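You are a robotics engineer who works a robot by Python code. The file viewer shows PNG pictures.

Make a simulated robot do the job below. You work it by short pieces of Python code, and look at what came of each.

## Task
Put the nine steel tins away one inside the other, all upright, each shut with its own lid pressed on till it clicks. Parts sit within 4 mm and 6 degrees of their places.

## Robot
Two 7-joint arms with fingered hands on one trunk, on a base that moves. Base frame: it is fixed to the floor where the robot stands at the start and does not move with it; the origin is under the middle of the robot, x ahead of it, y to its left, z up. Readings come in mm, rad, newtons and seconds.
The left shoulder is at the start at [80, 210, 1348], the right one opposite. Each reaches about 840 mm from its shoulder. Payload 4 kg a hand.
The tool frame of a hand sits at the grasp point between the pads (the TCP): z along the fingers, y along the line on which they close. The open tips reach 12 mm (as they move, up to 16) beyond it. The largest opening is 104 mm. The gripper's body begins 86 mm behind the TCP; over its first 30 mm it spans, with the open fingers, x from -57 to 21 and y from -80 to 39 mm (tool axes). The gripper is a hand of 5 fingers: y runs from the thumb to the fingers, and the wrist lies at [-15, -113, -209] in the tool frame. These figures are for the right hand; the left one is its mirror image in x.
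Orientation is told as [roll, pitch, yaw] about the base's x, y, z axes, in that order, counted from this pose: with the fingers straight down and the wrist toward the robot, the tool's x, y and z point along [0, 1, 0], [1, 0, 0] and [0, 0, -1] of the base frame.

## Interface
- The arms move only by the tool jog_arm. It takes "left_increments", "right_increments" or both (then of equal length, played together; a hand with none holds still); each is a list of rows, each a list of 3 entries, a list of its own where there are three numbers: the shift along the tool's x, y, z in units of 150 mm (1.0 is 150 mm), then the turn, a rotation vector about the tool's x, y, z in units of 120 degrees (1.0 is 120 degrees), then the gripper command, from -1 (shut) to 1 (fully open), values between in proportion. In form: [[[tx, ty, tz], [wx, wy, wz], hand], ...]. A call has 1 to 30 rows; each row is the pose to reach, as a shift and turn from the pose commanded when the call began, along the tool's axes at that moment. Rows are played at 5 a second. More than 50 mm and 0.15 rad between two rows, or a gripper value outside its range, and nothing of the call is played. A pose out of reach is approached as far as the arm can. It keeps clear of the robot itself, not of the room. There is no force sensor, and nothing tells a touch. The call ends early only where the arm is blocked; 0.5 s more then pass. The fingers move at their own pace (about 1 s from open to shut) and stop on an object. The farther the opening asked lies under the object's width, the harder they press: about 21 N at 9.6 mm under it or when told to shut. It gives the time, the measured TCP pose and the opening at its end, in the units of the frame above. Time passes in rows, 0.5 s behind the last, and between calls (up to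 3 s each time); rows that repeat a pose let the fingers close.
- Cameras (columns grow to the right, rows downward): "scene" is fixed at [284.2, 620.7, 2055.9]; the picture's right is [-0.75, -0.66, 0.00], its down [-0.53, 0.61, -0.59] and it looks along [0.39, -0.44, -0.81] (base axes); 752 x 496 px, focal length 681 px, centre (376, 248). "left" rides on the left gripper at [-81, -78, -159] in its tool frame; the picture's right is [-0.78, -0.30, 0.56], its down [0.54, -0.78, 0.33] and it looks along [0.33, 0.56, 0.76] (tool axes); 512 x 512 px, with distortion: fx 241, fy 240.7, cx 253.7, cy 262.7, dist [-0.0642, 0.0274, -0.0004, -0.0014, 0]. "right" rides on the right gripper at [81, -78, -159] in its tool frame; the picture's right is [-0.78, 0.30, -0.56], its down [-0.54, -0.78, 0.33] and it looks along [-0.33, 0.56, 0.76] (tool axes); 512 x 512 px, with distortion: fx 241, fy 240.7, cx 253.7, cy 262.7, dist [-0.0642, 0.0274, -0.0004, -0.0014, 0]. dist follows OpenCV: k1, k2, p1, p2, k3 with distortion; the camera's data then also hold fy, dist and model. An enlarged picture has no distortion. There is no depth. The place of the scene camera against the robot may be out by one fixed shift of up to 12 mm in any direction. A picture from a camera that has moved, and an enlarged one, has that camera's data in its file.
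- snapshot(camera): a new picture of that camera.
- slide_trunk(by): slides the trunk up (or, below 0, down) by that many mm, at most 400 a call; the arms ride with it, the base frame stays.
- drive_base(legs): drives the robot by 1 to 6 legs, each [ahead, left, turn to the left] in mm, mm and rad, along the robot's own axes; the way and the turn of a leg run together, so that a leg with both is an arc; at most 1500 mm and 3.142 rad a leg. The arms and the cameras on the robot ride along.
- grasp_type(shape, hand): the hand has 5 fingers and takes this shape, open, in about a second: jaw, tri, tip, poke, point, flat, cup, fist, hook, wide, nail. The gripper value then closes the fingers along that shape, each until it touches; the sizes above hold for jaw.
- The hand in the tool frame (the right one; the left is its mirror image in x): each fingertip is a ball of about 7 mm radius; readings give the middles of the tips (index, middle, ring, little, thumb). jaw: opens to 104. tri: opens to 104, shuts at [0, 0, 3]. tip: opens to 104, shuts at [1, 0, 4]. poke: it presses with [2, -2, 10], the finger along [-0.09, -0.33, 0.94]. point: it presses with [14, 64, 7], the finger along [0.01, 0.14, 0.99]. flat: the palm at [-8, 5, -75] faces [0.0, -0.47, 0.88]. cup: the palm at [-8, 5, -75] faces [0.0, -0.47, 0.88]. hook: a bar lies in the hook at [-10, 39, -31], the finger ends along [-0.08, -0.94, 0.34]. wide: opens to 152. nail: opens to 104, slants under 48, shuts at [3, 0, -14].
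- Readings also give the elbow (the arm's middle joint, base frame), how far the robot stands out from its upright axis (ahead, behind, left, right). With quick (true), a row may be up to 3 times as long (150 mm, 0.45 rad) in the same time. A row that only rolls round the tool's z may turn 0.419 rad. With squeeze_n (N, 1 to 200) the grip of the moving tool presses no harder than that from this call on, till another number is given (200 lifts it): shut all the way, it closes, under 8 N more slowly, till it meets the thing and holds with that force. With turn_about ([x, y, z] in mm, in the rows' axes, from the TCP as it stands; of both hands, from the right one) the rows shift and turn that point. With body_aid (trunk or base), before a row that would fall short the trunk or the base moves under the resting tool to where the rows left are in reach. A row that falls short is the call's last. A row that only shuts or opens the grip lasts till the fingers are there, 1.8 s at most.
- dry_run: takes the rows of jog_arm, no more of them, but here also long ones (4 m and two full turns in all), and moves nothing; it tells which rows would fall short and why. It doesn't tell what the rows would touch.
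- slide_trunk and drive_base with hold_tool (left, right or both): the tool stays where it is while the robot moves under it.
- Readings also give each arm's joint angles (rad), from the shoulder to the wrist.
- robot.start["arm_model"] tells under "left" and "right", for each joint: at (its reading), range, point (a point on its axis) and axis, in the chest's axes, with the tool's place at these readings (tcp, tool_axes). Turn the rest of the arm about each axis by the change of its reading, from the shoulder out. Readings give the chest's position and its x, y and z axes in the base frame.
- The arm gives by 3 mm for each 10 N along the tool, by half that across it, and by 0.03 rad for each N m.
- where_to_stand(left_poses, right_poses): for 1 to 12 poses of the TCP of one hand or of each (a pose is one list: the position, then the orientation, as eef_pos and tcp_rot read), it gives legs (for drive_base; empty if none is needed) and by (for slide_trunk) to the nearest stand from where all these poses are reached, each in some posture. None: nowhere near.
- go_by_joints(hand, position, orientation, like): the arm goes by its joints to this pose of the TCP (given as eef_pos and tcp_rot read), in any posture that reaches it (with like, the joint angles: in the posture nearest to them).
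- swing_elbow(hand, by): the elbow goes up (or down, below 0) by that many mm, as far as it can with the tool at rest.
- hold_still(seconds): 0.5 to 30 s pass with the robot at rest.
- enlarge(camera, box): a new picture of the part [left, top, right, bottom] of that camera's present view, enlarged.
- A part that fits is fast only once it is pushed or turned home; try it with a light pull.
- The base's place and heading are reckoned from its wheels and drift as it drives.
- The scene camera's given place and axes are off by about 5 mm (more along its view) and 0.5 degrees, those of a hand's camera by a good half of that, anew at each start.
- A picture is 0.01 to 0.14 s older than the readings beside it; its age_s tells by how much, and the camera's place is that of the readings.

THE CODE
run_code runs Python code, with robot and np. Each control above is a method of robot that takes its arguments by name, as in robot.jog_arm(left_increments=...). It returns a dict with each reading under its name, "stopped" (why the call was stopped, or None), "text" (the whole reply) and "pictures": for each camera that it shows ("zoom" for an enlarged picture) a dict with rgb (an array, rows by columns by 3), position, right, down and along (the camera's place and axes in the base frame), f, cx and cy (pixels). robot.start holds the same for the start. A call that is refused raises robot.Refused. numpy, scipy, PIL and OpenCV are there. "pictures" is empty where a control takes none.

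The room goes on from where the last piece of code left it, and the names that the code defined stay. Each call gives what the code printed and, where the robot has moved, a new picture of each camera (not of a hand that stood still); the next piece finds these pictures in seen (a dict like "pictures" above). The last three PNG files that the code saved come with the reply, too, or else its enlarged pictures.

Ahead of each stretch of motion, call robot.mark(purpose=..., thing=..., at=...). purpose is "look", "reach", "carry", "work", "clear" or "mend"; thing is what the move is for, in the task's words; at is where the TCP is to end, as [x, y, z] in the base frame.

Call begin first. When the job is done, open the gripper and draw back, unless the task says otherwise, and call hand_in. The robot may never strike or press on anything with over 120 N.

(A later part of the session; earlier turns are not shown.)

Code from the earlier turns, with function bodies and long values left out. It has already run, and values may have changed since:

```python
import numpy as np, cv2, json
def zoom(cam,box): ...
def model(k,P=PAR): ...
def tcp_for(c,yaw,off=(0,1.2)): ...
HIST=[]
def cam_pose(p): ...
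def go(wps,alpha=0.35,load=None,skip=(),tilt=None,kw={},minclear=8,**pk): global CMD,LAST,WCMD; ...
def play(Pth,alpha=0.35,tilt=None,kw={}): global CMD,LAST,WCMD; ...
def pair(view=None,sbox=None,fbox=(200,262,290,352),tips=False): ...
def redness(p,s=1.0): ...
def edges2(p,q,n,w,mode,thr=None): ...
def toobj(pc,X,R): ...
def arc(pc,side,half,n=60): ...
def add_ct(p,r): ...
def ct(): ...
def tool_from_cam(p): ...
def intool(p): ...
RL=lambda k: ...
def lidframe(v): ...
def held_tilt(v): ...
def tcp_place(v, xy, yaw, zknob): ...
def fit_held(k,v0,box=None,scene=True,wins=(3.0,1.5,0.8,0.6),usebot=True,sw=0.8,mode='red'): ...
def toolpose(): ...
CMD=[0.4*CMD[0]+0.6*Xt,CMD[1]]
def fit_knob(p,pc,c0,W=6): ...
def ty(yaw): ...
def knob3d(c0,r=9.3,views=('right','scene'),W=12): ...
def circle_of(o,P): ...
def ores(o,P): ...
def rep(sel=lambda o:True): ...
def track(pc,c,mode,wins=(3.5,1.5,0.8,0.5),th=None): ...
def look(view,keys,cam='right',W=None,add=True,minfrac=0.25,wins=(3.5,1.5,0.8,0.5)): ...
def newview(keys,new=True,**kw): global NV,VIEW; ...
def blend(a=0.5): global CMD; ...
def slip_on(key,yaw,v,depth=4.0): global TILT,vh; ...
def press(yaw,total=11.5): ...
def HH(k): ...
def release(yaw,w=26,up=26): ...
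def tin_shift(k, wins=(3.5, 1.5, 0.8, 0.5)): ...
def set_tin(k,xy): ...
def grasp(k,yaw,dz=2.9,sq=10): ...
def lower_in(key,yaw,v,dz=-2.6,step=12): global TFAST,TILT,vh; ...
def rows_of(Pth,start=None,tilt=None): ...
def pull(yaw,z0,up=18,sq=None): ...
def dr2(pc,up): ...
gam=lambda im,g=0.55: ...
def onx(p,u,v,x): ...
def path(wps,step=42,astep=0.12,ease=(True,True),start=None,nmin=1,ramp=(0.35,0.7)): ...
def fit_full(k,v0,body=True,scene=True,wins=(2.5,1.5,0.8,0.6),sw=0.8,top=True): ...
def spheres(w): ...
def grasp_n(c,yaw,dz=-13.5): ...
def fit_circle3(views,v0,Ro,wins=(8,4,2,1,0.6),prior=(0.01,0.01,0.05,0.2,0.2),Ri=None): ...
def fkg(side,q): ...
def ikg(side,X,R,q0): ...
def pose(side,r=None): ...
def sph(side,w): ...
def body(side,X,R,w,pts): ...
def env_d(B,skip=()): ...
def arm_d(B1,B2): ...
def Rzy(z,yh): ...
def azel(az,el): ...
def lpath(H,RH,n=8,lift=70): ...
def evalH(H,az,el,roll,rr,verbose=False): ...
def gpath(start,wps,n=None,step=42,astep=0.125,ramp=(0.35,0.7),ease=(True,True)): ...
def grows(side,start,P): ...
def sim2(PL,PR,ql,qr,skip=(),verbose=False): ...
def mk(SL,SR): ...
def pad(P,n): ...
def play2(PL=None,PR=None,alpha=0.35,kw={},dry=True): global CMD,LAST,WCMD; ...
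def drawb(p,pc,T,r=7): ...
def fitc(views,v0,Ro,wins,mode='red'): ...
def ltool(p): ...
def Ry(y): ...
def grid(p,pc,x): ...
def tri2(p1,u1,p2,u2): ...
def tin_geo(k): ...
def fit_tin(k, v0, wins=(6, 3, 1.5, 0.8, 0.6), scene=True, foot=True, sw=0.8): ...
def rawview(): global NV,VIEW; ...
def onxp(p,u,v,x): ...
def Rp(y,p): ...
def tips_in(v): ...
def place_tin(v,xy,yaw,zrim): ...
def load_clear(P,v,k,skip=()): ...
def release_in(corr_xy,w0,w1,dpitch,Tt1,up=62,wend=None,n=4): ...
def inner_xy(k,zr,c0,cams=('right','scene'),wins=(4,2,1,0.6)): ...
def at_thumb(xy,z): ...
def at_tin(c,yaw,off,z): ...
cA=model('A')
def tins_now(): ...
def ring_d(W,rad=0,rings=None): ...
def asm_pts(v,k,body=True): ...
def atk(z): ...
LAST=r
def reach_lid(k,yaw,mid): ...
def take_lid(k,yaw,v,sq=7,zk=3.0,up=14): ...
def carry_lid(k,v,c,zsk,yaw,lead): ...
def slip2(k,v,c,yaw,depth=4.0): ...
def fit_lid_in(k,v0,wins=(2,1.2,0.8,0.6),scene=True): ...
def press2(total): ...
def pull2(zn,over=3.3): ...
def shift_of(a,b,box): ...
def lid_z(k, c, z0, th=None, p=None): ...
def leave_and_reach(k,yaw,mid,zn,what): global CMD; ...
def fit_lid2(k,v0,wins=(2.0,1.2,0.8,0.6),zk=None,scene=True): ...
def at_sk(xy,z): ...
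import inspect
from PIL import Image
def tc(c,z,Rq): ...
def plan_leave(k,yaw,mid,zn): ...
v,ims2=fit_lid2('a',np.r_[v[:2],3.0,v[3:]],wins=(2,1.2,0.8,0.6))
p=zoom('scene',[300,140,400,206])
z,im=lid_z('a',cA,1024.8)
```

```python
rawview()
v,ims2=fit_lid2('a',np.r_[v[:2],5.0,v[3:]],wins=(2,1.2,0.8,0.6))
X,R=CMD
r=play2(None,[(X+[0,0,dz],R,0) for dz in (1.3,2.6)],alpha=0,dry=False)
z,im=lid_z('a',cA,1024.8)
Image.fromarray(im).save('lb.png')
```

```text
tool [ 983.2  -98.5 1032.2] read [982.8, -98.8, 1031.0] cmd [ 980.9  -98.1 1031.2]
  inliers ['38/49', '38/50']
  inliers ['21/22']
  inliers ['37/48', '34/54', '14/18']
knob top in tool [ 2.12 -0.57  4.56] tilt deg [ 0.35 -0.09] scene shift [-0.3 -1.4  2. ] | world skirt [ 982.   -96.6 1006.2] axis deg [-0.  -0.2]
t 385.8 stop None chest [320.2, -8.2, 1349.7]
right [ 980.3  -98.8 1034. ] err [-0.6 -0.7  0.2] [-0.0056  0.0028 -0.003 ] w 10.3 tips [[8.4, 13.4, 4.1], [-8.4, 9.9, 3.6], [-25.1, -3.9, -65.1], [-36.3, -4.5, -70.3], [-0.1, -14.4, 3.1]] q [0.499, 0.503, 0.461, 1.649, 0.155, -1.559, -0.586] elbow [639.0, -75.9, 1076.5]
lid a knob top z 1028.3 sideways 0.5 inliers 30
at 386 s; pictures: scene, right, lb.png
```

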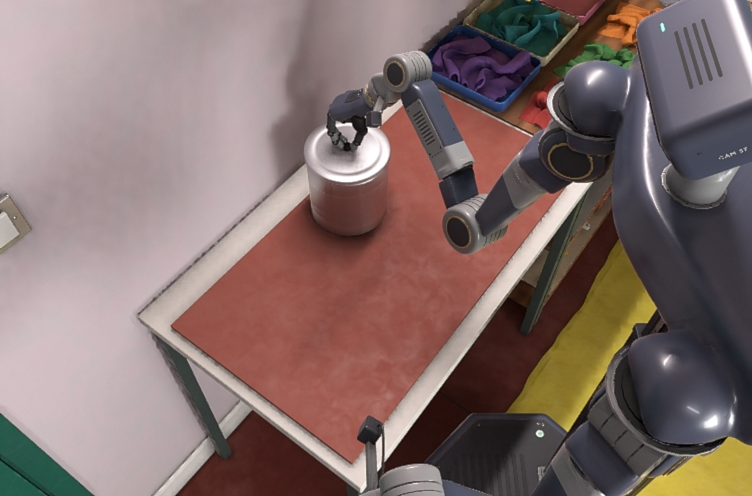

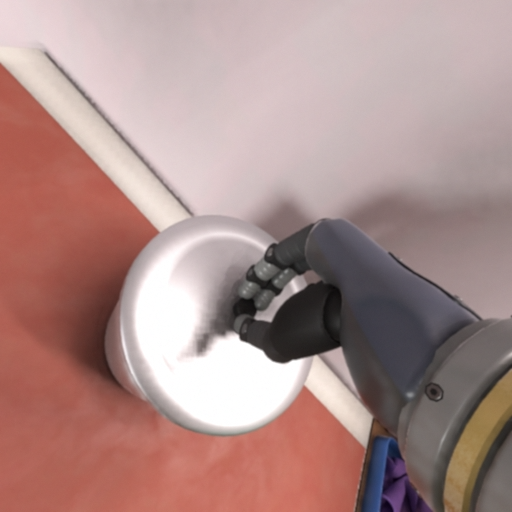

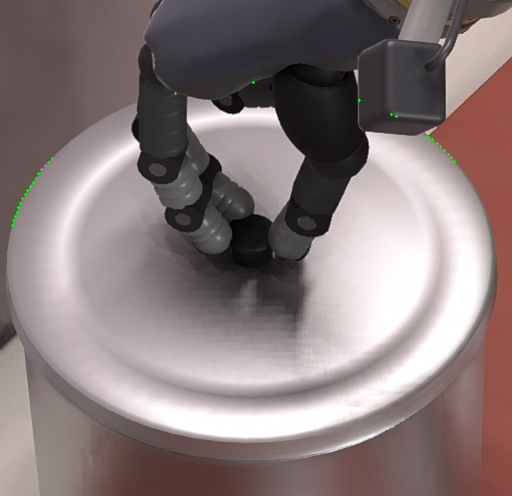

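```python
rawview()
v,ims2=fit_lid2('a',np.r_[v[:2],5.0,v[3:]],wins=(2,1.2,0.8,0.6))
Image.fromarray(np.hstack([np.asarray(Image.fromarray(np.asarray(i)).resize((600,600))) for i in [ims2[0],ims2[2]]])).save('lb.png')
import os,glob
print(os.getcwd(), len(os.listdir('.')), sorted(os.listdir('.'))[-30:])
print(LAST['text'][:1500])
print({k:(v_.keys() if hasattr(v_,'keys') else v_) for k,v_ in seen.items()})
```

```text
tool [ 981.5  -98.7 1035.1] read [980.3, -98.8, 1034.0] cmd [ 980.9  -98.1 1033.8]
  inliers ['40/48', '40/49']
  inliers ['19/19']
  inliers ['36/45', '26/57', '13/18']
knob top in tool [ 2.25 -0.39  4.85] tilt deg [-0.34 -0.9 ] scene shift [ 0.3 -0.6  1.9] | world skirt [ 980.8  -96.9 1008.7] axis deg [-1.1  0.3]
/workdir/runs/start0 18 ['.link', '.mark', '.new', '.shown', 'lb.png', 'lc.png', 'lids.png', 'm1.png', 'm2.png', 'm3.png', 'now.json', 'pics', 'printed.txt', 'r1.png', 's.png', 's1.png', 'tins.png', 'z1.png']
time_s: 385.8
left_eef_pos: [457.7, 518.7, 1119.3]
left_tcp_rot: [-0.006, 0.001, 0.91]
left_width: 138.3
left_shape: wide
left_fingertips: [[-5.9, 75.0, -7.9], [11.2, 76.0, -7.2], [28.9, 76.1, -11.8], [43.9, 69.9, -29.8], [0.4, -76.5, -7.7]]
left_joint angles: [0.586, 0.476, -0.293, 2.068, 0.202, -1.868, 0.037]
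left_elbow: [263.1, 316.4, 1074.2]
right_eef_pos: [980.3, -98.8, 1034.0]
right_tcp_rot: [0.003, -0.009, 0.381]
right_width: 10.3
right_shape: tri
right_fingertips: [[8.4, 13.4, 4.1], [-8.4, 9.9, 3.6], [-25.1, -3.9, -65.1], [-36.3, -4.5, -70.3], [-0.1, -14.4, 3.1]]
right_joint angles: [0.499, 0.503, 0.461, 1.649, 0.155, -1.559, -0.586]
right_elbow: [639.0, -75.9, 1076.5]
right joints allow a turn about the tool's z of: [3.491, -2.793]
trunk travel left (down, up): [-723.0, 117.0]
robot x, y, heading: [319.1, -5.4, 0.722]
stands out: [544.0, 270.0, 367.0, 575.0]
chest position: [320.2, -8.2, 1349.7]
chest axes: [[0.7501, 0.6613, -0.0035], [-0.6613, 0.7502, 0.0026], [0.0044, 0.0004, 1.0]]
{'scene': dict_keys(['position', 'right', 'down', 'along', 'f', 'cx', 'cy', 'age_s', 'rgb']), 'right': dict_keys(['position', 'right', 'down', 'along', 'f', 'cx', 'cy', 'fy', 'dist', 'model', 'age_s', 'rgb']), 'left': dict_keys(['position', 'right', 'down', 'along', 'f', 'cx', 'cy', 'fy', 'dist', 'model', 'age_s', 'rgb'])}
at 386 s; pictures: lb.png
```

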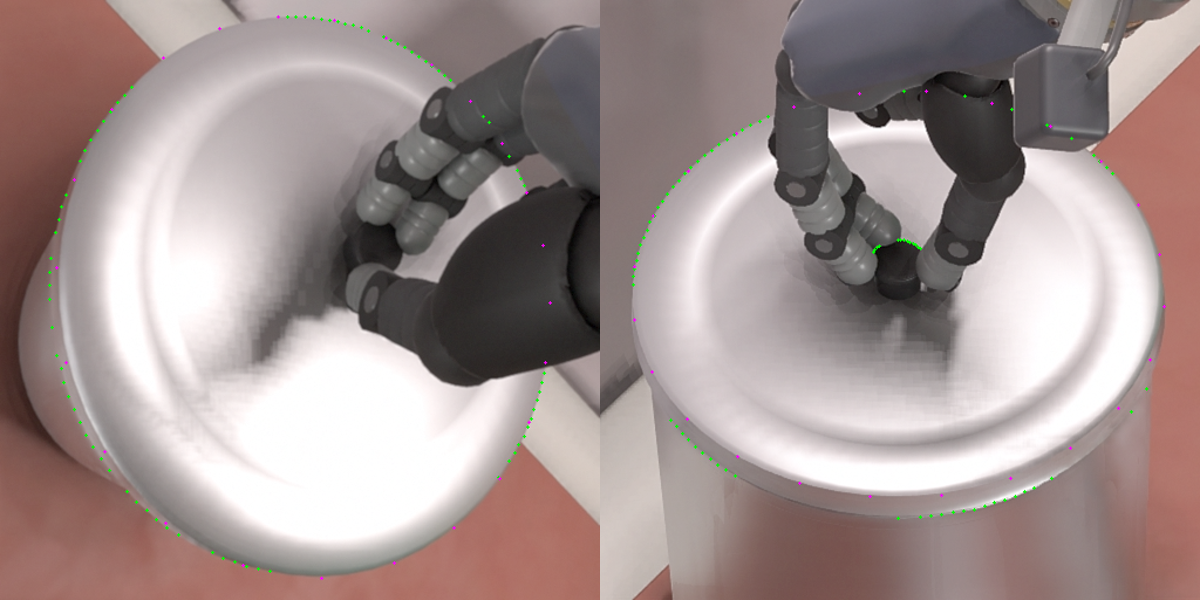

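```python
fs=sorted(os.listdir('pics'),key=lambda s:(int(s.split('_')[0]) if s.split('_')[0].isdigit() else -1,s))
print(len(fs)); print(fs[-190:])
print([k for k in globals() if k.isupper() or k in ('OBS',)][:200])
```

```text
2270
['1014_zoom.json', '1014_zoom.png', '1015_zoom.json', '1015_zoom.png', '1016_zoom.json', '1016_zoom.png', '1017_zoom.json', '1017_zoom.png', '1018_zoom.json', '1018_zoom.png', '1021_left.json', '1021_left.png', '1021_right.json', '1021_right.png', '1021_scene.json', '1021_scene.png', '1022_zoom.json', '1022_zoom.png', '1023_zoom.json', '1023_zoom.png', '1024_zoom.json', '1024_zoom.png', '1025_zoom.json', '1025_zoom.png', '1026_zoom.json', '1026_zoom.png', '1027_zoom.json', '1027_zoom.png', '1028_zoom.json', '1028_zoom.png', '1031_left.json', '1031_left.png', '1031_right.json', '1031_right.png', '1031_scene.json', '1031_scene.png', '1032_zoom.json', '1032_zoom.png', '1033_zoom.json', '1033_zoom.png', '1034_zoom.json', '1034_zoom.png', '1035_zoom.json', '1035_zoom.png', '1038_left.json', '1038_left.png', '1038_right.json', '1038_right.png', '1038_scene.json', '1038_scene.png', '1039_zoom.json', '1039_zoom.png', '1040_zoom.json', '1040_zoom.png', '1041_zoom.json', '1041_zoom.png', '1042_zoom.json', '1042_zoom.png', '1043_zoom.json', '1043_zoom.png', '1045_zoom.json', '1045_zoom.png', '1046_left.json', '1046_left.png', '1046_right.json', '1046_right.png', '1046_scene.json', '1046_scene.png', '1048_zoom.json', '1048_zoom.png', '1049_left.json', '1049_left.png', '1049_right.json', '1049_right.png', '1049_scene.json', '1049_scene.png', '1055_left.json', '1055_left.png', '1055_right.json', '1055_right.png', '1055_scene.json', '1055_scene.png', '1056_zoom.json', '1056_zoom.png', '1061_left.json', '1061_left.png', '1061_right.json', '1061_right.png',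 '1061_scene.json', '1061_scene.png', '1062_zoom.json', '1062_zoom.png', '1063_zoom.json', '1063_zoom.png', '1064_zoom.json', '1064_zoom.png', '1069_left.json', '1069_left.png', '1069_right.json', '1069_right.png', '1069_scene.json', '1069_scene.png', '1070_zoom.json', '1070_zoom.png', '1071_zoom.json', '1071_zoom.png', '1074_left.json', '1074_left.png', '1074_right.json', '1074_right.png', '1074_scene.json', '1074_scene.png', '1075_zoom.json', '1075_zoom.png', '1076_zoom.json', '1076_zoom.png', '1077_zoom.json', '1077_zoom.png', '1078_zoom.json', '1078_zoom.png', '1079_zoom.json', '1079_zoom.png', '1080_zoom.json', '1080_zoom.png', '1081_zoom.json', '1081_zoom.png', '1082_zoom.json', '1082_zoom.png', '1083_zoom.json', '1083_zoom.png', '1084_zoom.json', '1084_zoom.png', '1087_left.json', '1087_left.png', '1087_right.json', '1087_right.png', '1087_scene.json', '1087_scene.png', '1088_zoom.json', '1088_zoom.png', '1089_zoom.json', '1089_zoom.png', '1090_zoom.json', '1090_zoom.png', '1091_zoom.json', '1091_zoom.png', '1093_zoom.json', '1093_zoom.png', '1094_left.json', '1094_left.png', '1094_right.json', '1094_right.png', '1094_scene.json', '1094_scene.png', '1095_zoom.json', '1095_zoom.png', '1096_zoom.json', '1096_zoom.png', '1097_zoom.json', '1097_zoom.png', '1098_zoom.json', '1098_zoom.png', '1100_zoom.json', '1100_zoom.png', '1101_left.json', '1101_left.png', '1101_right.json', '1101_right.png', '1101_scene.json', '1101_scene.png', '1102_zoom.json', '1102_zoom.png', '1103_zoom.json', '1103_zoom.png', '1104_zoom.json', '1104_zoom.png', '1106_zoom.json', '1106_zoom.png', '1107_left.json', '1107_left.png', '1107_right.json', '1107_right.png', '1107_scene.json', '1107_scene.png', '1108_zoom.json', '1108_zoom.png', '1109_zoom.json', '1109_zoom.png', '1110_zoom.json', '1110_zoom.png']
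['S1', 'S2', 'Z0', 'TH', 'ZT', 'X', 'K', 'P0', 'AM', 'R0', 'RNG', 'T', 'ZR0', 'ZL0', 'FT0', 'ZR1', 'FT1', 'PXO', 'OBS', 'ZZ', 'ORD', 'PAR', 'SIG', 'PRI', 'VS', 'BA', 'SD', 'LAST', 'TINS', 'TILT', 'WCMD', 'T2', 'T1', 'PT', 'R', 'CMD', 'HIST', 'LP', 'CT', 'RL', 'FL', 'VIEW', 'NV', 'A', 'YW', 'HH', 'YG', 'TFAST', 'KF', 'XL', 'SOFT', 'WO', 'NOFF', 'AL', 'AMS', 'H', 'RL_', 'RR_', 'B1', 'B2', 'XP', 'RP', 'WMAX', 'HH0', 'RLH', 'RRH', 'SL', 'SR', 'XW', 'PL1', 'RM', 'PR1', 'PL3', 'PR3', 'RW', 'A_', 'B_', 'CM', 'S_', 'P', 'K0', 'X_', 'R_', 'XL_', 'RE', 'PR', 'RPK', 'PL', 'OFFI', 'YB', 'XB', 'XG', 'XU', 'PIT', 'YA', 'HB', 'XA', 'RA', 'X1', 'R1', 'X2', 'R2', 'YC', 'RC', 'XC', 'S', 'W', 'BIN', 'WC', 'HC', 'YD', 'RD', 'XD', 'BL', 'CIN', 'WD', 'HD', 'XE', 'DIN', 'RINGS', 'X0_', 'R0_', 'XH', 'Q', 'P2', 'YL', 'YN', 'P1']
at 386 s; pictures: none, as the robot has not moved
```

```python
import json
def loadpic(n,cam):
    d=json.load(open(f'pics/{n}_{cam}.json')); d={k:(np.array(x) if isinstance(x,list) else x) for k,x in d.items()}; d['rgb']=np.array(Image.open(f'pics/{n}_{cam}.png').convert('RGB')); return d
print(json.load(open('pics/1107_right.json')))
ns=sorted(int(f.split('_')[0]) for f in fs if f.endswith('_right.json') and f.split('_')[0].isdigit())
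for n in ns:
    d=loadpic(n,'right')
    X_,R_=tool_from_cam(d)
    if abs(X_[0]-981)<12 and abs(X_[1]+96)<12 and n>600: print(n,X_.round(1))
```

```text
{'position': [877.2, -53.7, 1194.0], 'right': [0.5598, -0.6137, 0.5568], 'down': [-0.519, -0.7835, -0.3417], 'along': [0.646, -0.0976, -0.7572], 'f': 241.0, 'cx': 253.7, 'cy': 262.7, 'fy': 240.7, 'dist': [-0.0642, 0.0274, -0.0004, -0.0014, 0], 'model': 'radial', 'age_s': 0.103}
Traceback (most recent call last):
  File "code288", line 7, in <module>
    d=loadpic(n,'right')
  File "code288", line 3, in loadpic
    d=json.load(open(f'pics/{n}_{cam}.json')); d={k:(np.array(x) if isinstance(x,list) else x) for k,x in d.items()}; d['rgb']=np.array(Image.open(f'pics/{n}_{cam}.png').convert('RGB')); return d
                ~~~~^^^^^^^^^^^^^^^^^^^^^^^^
FileNotFoundError: [Errno 2] No such file or directory: 'pics/0_right.json'
at 386 s; pictures: none, as the robot has not moved
```

```python
names=sorted([f.split('_')[0] for f in fs if f.endswith('_right.json') and f.split('_')[0].isdigit()],key=int)
rows=[]
for n in names:
    d=loadpic(n,'right'); X_,R_=tool_from_cam(d)
    if abs(X_[0]-981)<14 and abs(X_[1]+96)<14: rows.append((n,X_.round(1).tolist()))
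for r_ in rows: print(r_)
```

```text
('679', [977.3, -85.6, 1036.4])
('685', [970.1, -98.7, 974.8])
('694', [971.8, -99.4, 976.1])
('695', [971.8, -99.4, 976.1])
('731', [970.4, -87.2, 947.4])
('732', [970.4, -87.2, 947.4])
('740', [979.2, -85.0, 947.4])
('741', [979.2, -85.0, 947.4])
('792', [967.2, -88.5, 928.1])
('801', [979.1, -84.5, 932.4])
('802', [979.1, -84.5, 932.4])
('810', [971.8, -83.0, 931.4])
('811', [971.8, -83.0, 931.4])
('861', [977.6, -90.1, 1084.6])
('866', [981.4, -95.8, 954.7])
('875', [981.5, -96.9, 971.2])
('883', [986.8, -93.3, 967.1])
('884', [986.8, -93.3, 967.1])
('894', [988.7, -92.7, 967.0])
('895', [988.7, -92.7, 967.0])
('925', [982.8, -95.7, 1010.6])
('934', [982.0, -94.0, 984.0])
('944', [985.4, -94.2, 979.9])
('950', [982.2, -95.1, 980.7])
('972', [982.2, -95.3, 1030.0])
('983', [983.3, -95.6, 1001.2])
('992', [983.8, -94.3, 996.5])
('995', [983.6, -95.8, 997.6])
('1021', [979.9, -98.9, 1046.0])
('1031', [981.0, -95.6, 1026.8])
('1038', [982.3, -96.3, 1017.0])
('1046', [983.0, -95.3, 1012.2])
('1049', [982.1, -96.3, 1017.3])
('1055', [982.1, -96.3, 1017.3])
('1074', [981.0, -97.8, 1048.1])
('1087', [981.8, -99.3, 1032.2])
('1094', [982.2, -98.6, 1028.0])
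('1101', [983.2, -98.5, 1032.2])
('1107', [981.5, -98.7, 1035.1])
at 386 s; pictures: none, as the robot has not moved
```

```python
zs=sorted([f.split('_')[0] for f in fs if f.endswith('_zoom.json')],key=int)
for n in zs:
    if 855<int(n)<1056:
        d=json.load(open(f'pics/{n}_zoom.json')); sc=abs(d['position'][2]-2055)<5
        print(n,'scene' if sc else 'hand',round(d['f']),round(d['cx']),round(d['cy']),np.round(d['along'],3).tolist(),end=' | ' if not sc else '\n')
print(type(HIST),len(HIST)); print(HIST[-1] if len(HIST) else None)
print(open('printed.txt').read()[-600:])
```

```text
856 scene 4023 996 278 [0.388, -0.441, -0.809]
857 hand 1217 249 39 [0.593, -0.068, -0.802] | 862 hand 778 306 80 [0.615, -0.109, -0.781] | 863 scene 4023 559 933 [0.388, -0.441, -0.809]
864 scene 3250 510 725 [0.388, -0.441, -0.809]
867 hand 373 235 162 [0.64, -0.042, -0.767] | 868 hand 783 308 78 [0.64, -0.042, -0.767] | 869 hand 552 276 125 [0.64, -0.042, -0.767] | 870 scene 4023 541 738 [0.388, -0.441, -0.809]
871 hand 466 257 150 [0.64, -0.042, -0.767] | 872 scene 3755 536 733 [0.388, -0.441, -0.809]
876 hand 401 256 152 [0.638, -0.102, -0.763] | 877 hand 577 306 109 [0.638, -0.102, -0.763] | 878 scene 4023 541 738 [0.388, -0.441, -0.809]
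879 hand 492 282 135 [0.638, -0.102, -0.763] | 880 scene 3755 536 733 [0.388, -0.441, -0.809]
885 hand 380 255 140 [0.638, -0.102, -0.763] | 886 hand 560 299 106 [0.638, -0.102, -0.763] | 887 scene 4023 547 738 [0.388, -0.441, -0.809]
888 hand 470 282 125 [0.638, -0.102, -0.763] | 889 scene 3755 536 733 [0.388, -0.441, -0.809]
890 hand 388 271 137 [0.638, -0.102, -0.763] | 891 scene 3449 520 719 [0.388, -0.441, -0.809]
896 hand 375 257 136 [0.637, -0.1, -0.764] | 897 hand 555 300 98 [0.637, -0.1, -0.764] | 898 scene 4023 547 738 [0.388, -0.441, -0.809]
899 hand 464 282 119 [0.637, -0.1, -0.764] | 900 scene 3755 536 733 [0.388, -0.441, -0.809]
901 hand 384 271 131 [0.637, -0.1, -0.764] | 902 scene 3449 520 719 [0.388, -0.441, -0.809]
909 hand 697 356 81 [0.638, 0.122, -0.76] | 910 hand 746 362 71 [0.638, 0.122, -0.76] | 911 scene 4023 293 -354 [0.388, -0.441, -0.809]
912 scene 4023 547 738 [0.388, -0.441, -0.809]
913 scene 3755 541 733 [0.388, -0.441, -0.809]
914 scene 3449 523 719 [0.388, -0.441, -0.809]
920 hand 707 327 91 [0.637, 0.122, -0.761] | 921 scene 4023 299 -337 [0.388, -0.441, -0.809]
922 hand 1217 249 39 [0.637, 0.122, -0.761] | 926 hand 472 309 124 [0.632, -0.118, -0.766] | 927 hand 707 327 91 [0.632, -0.118, -0.766] | 928 scene 4023 553 779 [0.388, -0.441, -0.809]
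929 hand 486 320 123 [0.632, -0.118, -0.766] | 930 scene 3449 525 719 [0.388, -0.441, -0.809]
931 hand 1217 249 39 [0.632, -0.118, -0.766] | 935 hand 421 270 138 [0.591, -0.115, -0.798] | 936 hand 707 327 94 [0.591, -0.115, -0.798] | 937 scene 4023 553 726 [0.388, -0.441, -0.809]
938 hand 1217 249 39 [0.591, -0.115, -0.798] | 939 hand 734 327 95 [0.591, -0.115, -0.798] | 940 scene 3840 534 766 [0.388, -0.441, -0.809]
942 hand 734 327 95 [0.602, -0.11, -0.791] | 943 scene 3840 534 766 [0.388, -0.441, -0.809]
945 hand 407 272 135 [0.602, -0.11, -0.791] | 946 hand 703 325 90 [0.602, -0.11, -0.791] | 947 scene 4023 553 720 [0.388, -0.441, -0.809]
949 scene 3840 534 812 [0.388, -0.441, -0.809]
956 hand 626 350 94 [0.505, -0.407, -0.761] | 957 hand 665 355 83 [0.505, -0.407, -0.761] | 958 scene 4023 -238 331 [0.388, -0.441, -0.809]
959 scene 3840 534 812 [0.388, -0.441, -0.809]
960 scene 3755 541 733 [0.388, -0.441, -0.809]
961 scene 3449 525 719 [0.388, -0.441, -0.809]
967 hand 624 327 103 [0.504, -0.407, -0.761] | 968 scene 4023 -244 354 [0.388, -0.441, -0.809]
969 hand 1217 249 39 [0.504, -0.407, -0.761] | 973 hand 512 332 114 [0.604, -0.12, -0.788] | 974 hand 627 326 105 [0.604, -0.12, -0.788] | 975 scene 4023 553 815 [0.388, -0.441, -0.809]
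976 hand 1217 249 39 [0.604, -0.12, -0.788] | 977 hand 627 326 105 [0.604, -0.12, -0.788] | 978 hand 1217 249 39 [0.604, -0.12, -0.788] | 979 scene 4023 553 815 [0.388, -0.441, -0.809]
980 hand 646 326 111 [0.604, -0.12, -0.788] | 984 hand 454 297 131 [0.574, -0.117, -0.81] | 985 hand 628 325 108 [0.574, -0.117, -0.81] | 986 hand 1217 249 39 [0.574, -0.117, -0.81] | 987 scene 4023 553 756 [0.388, -0.441, -0.809]
988 hand 646 326 111 [0.574, -0.117, -0.81] | 989 scene 3840 534 812 [0.388, -0.441, -0.809]
991 scene 3840 534 812 [0.388, -0.441, -0.809]
994 scene 3840 534 812 [0.388, -0.441, -0.809]
1001 hand 591 350 97 [0.634, -0.121, -0.764] | 1002 scene 3930 53 23 [0.388, -0.441, -0.809]
1003 hand 594 353 94 [0.634, -0.121, -0.764] | 1004 hand 1217 249 39 [0.634, -0.121, -0.764] | 1005 scene 3930 53 17 [0.388, -0.441, -0.809]
1006 scene 3840 534 812 [0.388, -0.441, -0.809]
1007 scene 3449 525 719 [0.388, -0.441, -0.809]
1008 scene 3840 534 812 [0.388, -0.441, -0.809]
1014 hand 560 328 113 [0.637, -0.127, -0.76] | 1015 scene 3930 47 46 [0.388, -0.441, -0.809]
1016 hand 561 333 118 [0.637, -0.127, -0.76] | 1017 hand 1217 249 39 [0.637, -0.127, -0.76] | 1018 scene 3885 54 46 [0.388, -0.441, -0.809]
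1022 hand 558 330 120 [0.61, -0.135, -0.781] | 1023 hand 1217 249 39 [0.61, -0.135, -0.781] | 1024 scene 3840 537 817 [0.388, -0.441, -0.809]
1025 hand 547 356 115 [0.61, -0.135, -0.781] | 1026 hand 561 336 120 [0.61, -0.135, -0.781] | 1027 hand 1217 249 39 [0.61, -0.135, -0.781] | 1028 scene 3840 537 817 [0.388, -0.441, -0.809]
1032 hand 507 330 122 [0.615, -0.162, -0.772] | 1033 hand 561 336 120 [0.615, -0.162, -0.772] | 1034 hand 1217 249 39 [0.615, -0.162, -0.772] | 1035 scene 3885 544 781 [0.388, -0.441, -0.809]
1039 hand 484 320 129 [0.616, -0.169, -0.77] | 1040 hand 561 336 120 [0.616, -0.169, -0.77] | 1041 hand 1217 249 39 [0.616, -0.169, -0.77] | 1042 scene 3930 543 773 [0.388, -0.441, -0.809]
1043 scene 3840 534 812 [0.388, -0.441, -0.809]
1045 scene 3840 534 812 [0.388, -0.441, -0.809]
1048 scene 3840 534 812 [0.388, -0.441, -0.809]
<class 'list'> 60
(array([990.01299882, 124.61185814, 982.3       ]), array([[-0.42261826,  0.90630779,  0.        ],
       [ 0.90630779,  0.42261826,  0.        ],
       [ 0.        ,  0.        , -1.        ]]), {'stopped': None, 'text': "time_s: 166.9\nleft_eef_pos: [458.6, 518.8, 1118.9]\nleft_tcp_rot: [-0.007, 0.002, 0.909]\nleft_width: 138.3\nleft_shape: wide\nleft_fingertips: [[-5.9, 75.0, -7.9], [11.2, 76.0, -7.2], [28.9, 76.1, -11.8], [43.9, 69.9, -29.8], [0.4, -76.5, -7.7]]\nleft_joint angles: [0.586, 0.475, -0.293, 2.068, 0.202, -1.868, 0.037]\nleft_elbow: [263.0, 320.4, 1071.8]\nright_eef_pos: [988.8, 123.7, 982.4]\nright_tcp_rot: [0.003, 0.001, 0.439]\nright_width: 30.1\nright_shape: tri\nright_fingertips: [[9.2, 21.7, 4.0], [-9.6, 21.6, 4.4], [-24.6, -7.0, -56.9], [-36.7, -7.2, -63.3], [-0.2, -23.1, 3.6]]\nright_joint angles: [0.445, 0.539, -0.236, 1.36, 0.077, -1.237, 0.08]\nright_elbow: [648.7, -80.6, 1078.1]\nright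 joints allow a turn about the tool's z of: [1.92, -1.745]\ntrunk travel left (down, up): [-723.0, 117.0]\nrobot x, y, heading: [319.0, -5.4, 0.722]\nstands out: [651.0, 270.0, 367.0, 413.0]\nchest position: [320.6, -7.0, 1349.6]\nchest axes: [[0.7501, 0.6613, -0.0037], [-0.6613, 0.7501, 0.0024], [0.0043, 0.0006, 1.0]]", 'time_s': 166.9, 'left_eef_pos': [458.6, 518.8, 1118.9], 'left_tcp_rot': [-0.007, 0.002, 0.909], 'left_width': 138.3, 'left_shape': 'wide', 'left_fingertips': [[-5.9, 75.0, -7.9], [11.2, 76.0, -7.2], [28.9, 76.1, -11.8], [43.9, 69.9, -29.8], [0.4, -76.5, -7.7]], 'left_joint angles': [0.586, 0.475, -0.293, 2.068, 0.202, -1.868, 0.037], 'left_elbow': [263.0, 320.4, 1071.8], 'right_eef_pos': [988.8, 123.7, 982.4], 'right_tcp_rot': [0.003, 0.001, 0.439], 'right_width': 30.1, 'right_shape': 'tri', 'right_fingertips': [[9.2, 21.7, 4.0], [-9.6, 21.6, 4.4], [-24.6, -7.0, -56.9], [-36.7, -7.2, -63.3], [-0.2, -23.1, 3.6]], 'right_joint angles': [0.445, 0.539, -0.236, 1.36, 0.077, -1.237, 0.08], 'right_elbow': [648.7, -80.6, 1078.1], "right joints allow a turn about the tool's z of": [1.92, -1.745], 'trunk travel left (down, up)': [-723.0, 117.0], 'robot x, y, heading': [319.0, -5.4, 0.722], 'stands out': [651.0, 270.0, 367.0, 413.0], 'chest position': [320.6, -7.0, 1349.6], 'chest axes': [[0.7501, 0.6613, -0.0037], [-0.6613, 0.7501, 0.0024], [0.0043, 0.0006, 1.0]], 'pictures': {}})
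at 386 s; pictures: none, as the robot has not moved
```

```python
import cv2
def getz(n):
    d=loadpic(n,'zoom'); im=d['rgb']
    # warp to the common box f=3840,cx=534,cy=812
    s=3840/d['f']; M=np.array([[s,0,534-s*d['cx']],[0,s,812-s*d['cy']]],float)
    return cv2.warpAffine(im,M,(752,496),flags=cv2.INTER_CUBIC),d
seq={'d':['940','943','949','959'],'c':['989','991','994','1006'],'b':['1043','1045','1048','1062'],'a':['1091','1093','1100','1106']}
rowsI=[]
for k,L in seq.items():
    ims=[getz(n)[0][:,120:632] for n in L]; rowsI.append(np.hstack(ims))
    print(k,[(round(getz(n)[1]['f'],1),round(getz(n)[1]['cx'],1),round(getz(n)[1]['cy'],1)) for n in L])
Image.fromarray(np.vstack(rowsI[:2])).save('m1.png'); Image.fromarray(np.vstack(rowsI[2:])).save('m2.png')
```

```text
d [(3840.5, 533.8, 766.5), (3840.5, 533.8, 766.5), (3840.5, 533.8, 811.6), (3840.5, 533.8, 811.6)]
c [(3840.5, 533.8, 811.6), (3840.5, 533.8, 811.6), (3840.5, 533.8, 811.6), (3840.5, 533.8, 811.6)]
b [(3840.5, 533.8, 811.6), (3840.5, 533.8, 811.6), (3840.5, 533.8, 811.6), (3840.5, 533.8, 811.6)]
a [(3840.5, 533.8, 811.6), (3840.5, 533.8, 811.6), (3840.5, 533.8, 811.6), (3840.5, 533.8, 811.6)]
at 386 s; pictures: none, as the robot has not moved
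```

View /workdir/runs/start0/m1.png

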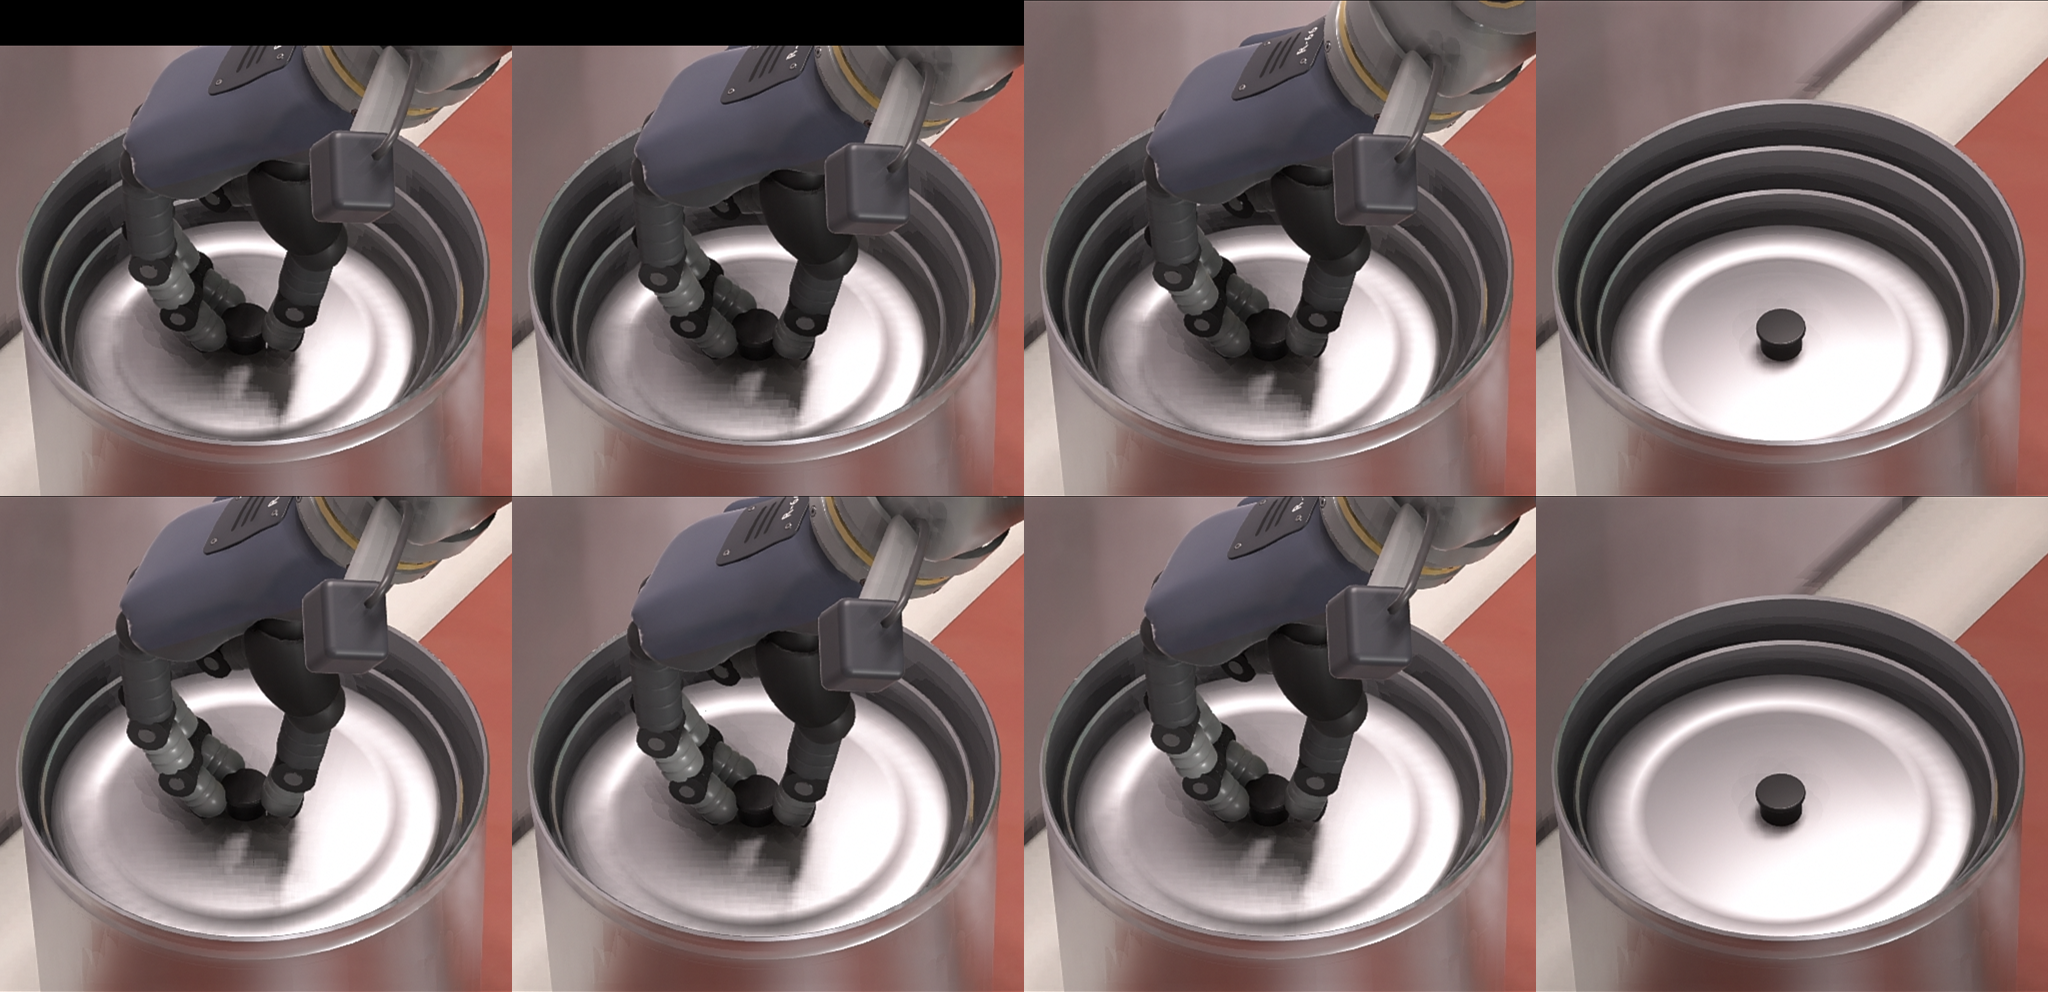

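View /workdir/runs/start0/m2.png

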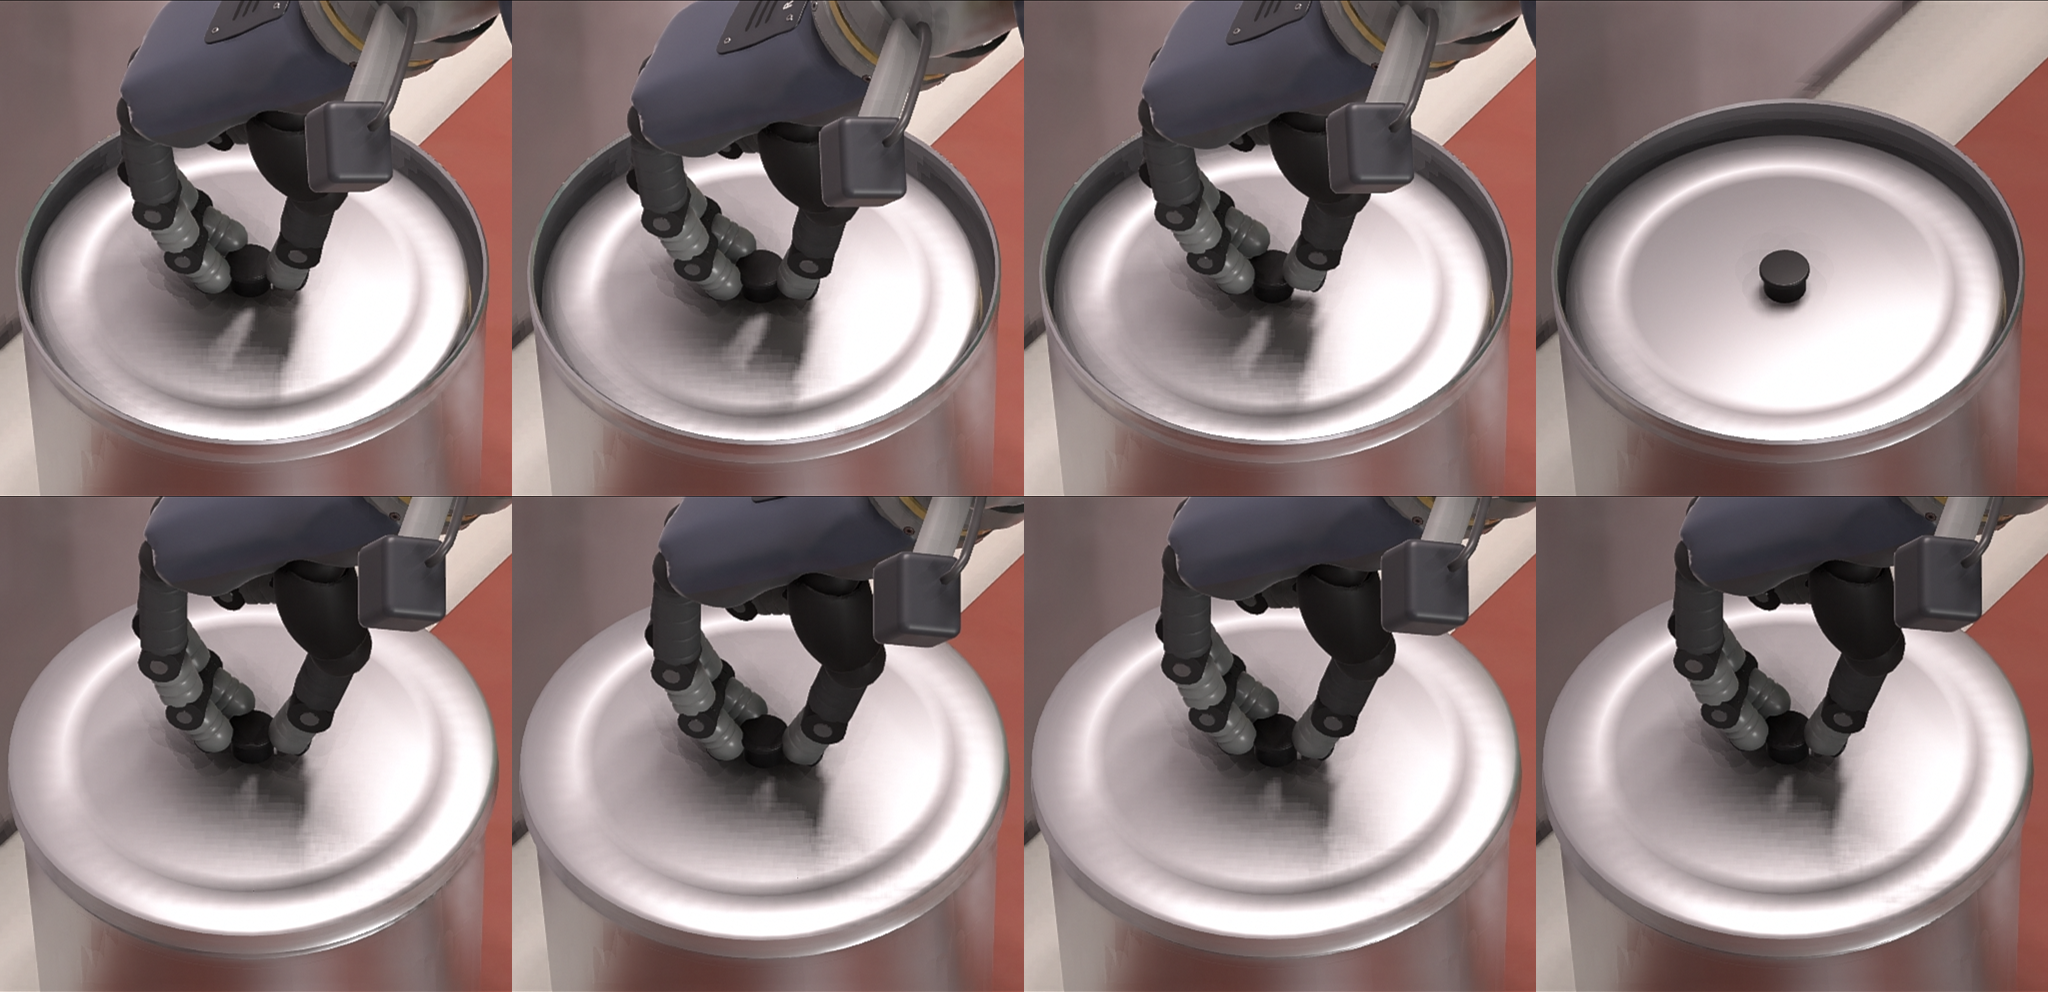

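```python
prev=None
for n in names:
    d=loadpic(n,'right'); X_,R_=tool_from_cam(d)
    if prev is None or np.linalg.norm(X_-prev)>0.05: print(n,X_.round(1).tolist(),end='; ')
    prev=X_
print()
for k in 'IHGFEDCBA':
    try: print(k,np.round(model(k),1),RL(k.lower()),HH(k.lower()))
    except Exception as e: print(k,e)
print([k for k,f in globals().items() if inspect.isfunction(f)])
```

```text
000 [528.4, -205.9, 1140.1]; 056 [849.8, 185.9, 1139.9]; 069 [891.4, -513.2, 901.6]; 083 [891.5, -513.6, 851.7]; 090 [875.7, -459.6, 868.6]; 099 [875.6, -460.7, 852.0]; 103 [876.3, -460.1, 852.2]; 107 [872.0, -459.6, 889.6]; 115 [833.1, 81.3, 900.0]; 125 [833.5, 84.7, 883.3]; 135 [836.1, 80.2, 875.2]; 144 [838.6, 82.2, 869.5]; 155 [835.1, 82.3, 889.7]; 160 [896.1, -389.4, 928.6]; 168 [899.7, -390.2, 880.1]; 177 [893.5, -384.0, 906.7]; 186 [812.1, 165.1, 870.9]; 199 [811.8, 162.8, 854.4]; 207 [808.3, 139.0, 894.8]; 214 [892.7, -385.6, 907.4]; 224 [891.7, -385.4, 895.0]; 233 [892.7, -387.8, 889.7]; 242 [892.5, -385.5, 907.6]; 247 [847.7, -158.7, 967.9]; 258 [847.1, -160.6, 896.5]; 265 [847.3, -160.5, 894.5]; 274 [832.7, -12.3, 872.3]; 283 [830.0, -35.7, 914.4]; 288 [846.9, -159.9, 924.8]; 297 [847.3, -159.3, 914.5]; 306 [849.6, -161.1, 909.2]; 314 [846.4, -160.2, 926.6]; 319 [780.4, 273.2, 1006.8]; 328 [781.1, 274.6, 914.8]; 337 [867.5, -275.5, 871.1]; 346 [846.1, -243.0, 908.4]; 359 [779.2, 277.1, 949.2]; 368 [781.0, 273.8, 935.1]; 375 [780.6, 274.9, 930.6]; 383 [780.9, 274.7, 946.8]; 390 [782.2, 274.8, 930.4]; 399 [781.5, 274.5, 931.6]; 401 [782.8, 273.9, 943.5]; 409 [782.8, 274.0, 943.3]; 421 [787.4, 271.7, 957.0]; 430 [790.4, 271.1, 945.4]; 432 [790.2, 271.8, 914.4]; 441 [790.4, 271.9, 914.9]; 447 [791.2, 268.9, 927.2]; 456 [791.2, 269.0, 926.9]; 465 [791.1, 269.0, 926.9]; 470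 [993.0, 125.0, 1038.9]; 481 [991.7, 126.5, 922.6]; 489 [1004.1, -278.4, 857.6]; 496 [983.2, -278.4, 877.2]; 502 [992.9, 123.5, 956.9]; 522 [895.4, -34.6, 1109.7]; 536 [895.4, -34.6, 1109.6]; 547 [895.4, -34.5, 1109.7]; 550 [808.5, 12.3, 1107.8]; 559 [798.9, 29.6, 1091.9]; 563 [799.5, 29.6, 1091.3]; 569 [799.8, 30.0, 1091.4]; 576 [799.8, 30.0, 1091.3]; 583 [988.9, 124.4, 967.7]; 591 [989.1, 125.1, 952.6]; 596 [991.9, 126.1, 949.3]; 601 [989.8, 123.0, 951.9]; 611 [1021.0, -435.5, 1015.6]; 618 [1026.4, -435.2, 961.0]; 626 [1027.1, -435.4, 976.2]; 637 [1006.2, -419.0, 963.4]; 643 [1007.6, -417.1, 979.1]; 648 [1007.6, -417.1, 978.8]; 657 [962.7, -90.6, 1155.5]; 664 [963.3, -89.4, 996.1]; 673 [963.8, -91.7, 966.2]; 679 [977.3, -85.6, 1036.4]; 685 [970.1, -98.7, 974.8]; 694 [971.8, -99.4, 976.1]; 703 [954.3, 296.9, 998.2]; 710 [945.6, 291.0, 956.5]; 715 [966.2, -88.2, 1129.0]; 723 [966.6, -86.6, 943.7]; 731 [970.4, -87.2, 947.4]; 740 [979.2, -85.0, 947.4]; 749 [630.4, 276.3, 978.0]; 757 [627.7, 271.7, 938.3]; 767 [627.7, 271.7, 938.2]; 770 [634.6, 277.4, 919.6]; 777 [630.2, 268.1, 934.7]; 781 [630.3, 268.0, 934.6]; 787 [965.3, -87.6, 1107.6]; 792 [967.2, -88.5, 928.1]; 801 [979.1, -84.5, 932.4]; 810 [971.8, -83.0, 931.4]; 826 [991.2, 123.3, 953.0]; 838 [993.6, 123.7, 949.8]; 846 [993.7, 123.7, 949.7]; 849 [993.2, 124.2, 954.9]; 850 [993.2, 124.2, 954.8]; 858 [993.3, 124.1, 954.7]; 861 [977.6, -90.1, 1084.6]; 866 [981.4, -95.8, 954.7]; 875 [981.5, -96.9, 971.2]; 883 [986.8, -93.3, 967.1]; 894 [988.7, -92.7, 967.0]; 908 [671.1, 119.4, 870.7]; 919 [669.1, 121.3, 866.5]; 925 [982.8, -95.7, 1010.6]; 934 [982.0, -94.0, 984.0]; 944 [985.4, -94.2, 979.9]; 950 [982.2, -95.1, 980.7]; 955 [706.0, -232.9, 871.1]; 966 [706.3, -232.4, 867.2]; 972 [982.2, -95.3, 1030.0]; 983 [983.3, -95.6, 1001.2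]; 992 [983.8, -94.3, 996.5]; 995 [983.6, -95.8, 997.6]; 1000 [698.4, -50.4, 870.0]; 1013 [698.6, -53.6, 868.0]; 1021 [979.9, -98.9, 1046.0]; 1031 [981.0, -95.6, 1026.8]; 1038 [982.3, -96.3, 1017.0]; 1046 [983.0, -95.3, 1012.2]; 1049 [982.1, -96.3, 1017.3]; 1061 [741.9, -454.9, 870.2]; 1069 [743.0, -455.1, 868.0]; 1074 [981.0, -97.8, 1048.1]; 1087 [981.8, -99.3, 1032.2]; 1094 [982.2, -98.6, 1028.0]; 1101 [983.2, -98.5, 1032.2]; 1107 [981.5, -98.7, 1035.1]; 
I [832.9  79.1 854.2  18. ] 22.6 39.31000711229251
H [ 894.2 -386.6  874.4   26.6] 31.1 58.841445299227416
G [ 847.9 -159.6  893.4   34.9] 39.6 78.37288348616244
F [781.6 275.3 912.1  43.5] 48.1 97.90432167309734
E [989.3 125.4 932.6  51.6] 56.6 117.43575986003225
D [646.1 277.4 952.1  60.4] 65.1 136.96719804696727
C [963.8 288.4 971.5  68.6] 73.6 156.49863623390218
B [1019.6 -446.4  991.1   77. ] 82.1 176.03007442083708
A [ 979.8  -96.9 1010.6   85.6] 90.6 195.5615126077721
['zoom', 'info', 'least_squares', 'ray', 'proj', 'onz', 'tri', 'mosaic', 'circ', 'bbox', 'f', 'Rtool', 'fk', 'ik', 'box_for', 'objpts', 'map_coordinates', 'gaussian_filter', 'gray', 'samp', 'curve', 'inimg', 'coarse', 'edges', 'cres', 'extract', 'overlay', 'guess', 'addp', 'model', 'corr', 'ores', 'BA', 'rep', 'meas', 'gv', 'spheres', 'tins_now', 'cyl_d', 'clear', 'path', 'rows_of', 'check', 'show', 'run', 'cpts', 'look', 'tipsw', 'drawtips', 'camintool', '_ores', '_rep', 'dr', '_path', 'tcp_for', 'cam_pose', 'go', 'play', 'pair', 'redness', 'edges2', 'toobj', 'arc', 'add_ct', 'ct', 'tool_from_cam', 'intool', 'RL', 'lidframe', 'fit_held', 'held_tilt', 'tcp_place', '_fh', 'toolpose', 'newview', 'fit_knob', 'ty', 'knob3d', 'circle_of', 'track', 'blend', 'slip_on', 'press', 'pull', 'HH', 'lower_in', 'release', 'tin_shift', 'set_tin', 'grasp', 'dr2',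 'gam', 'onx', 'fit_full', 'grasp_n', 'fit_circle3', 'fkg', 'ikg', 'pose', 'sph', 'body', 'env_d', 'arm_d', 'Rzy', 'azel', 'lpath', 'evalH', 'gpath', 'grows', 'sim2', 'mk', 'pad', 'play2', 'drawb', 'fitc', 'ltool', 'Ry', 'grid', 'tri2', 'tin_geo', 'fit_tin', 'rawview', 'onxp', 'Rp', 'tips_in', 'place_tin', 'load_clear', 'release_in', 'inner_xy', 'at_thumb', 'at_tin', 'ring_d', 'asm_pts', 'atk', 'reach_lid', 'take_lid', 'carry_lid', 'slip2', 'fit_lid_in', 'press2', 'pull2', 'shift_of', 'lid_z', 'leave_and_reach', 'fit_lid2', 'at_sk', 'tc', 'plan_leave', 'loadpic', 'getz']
at 386 s; pictures: none, as the robot has not moved
```

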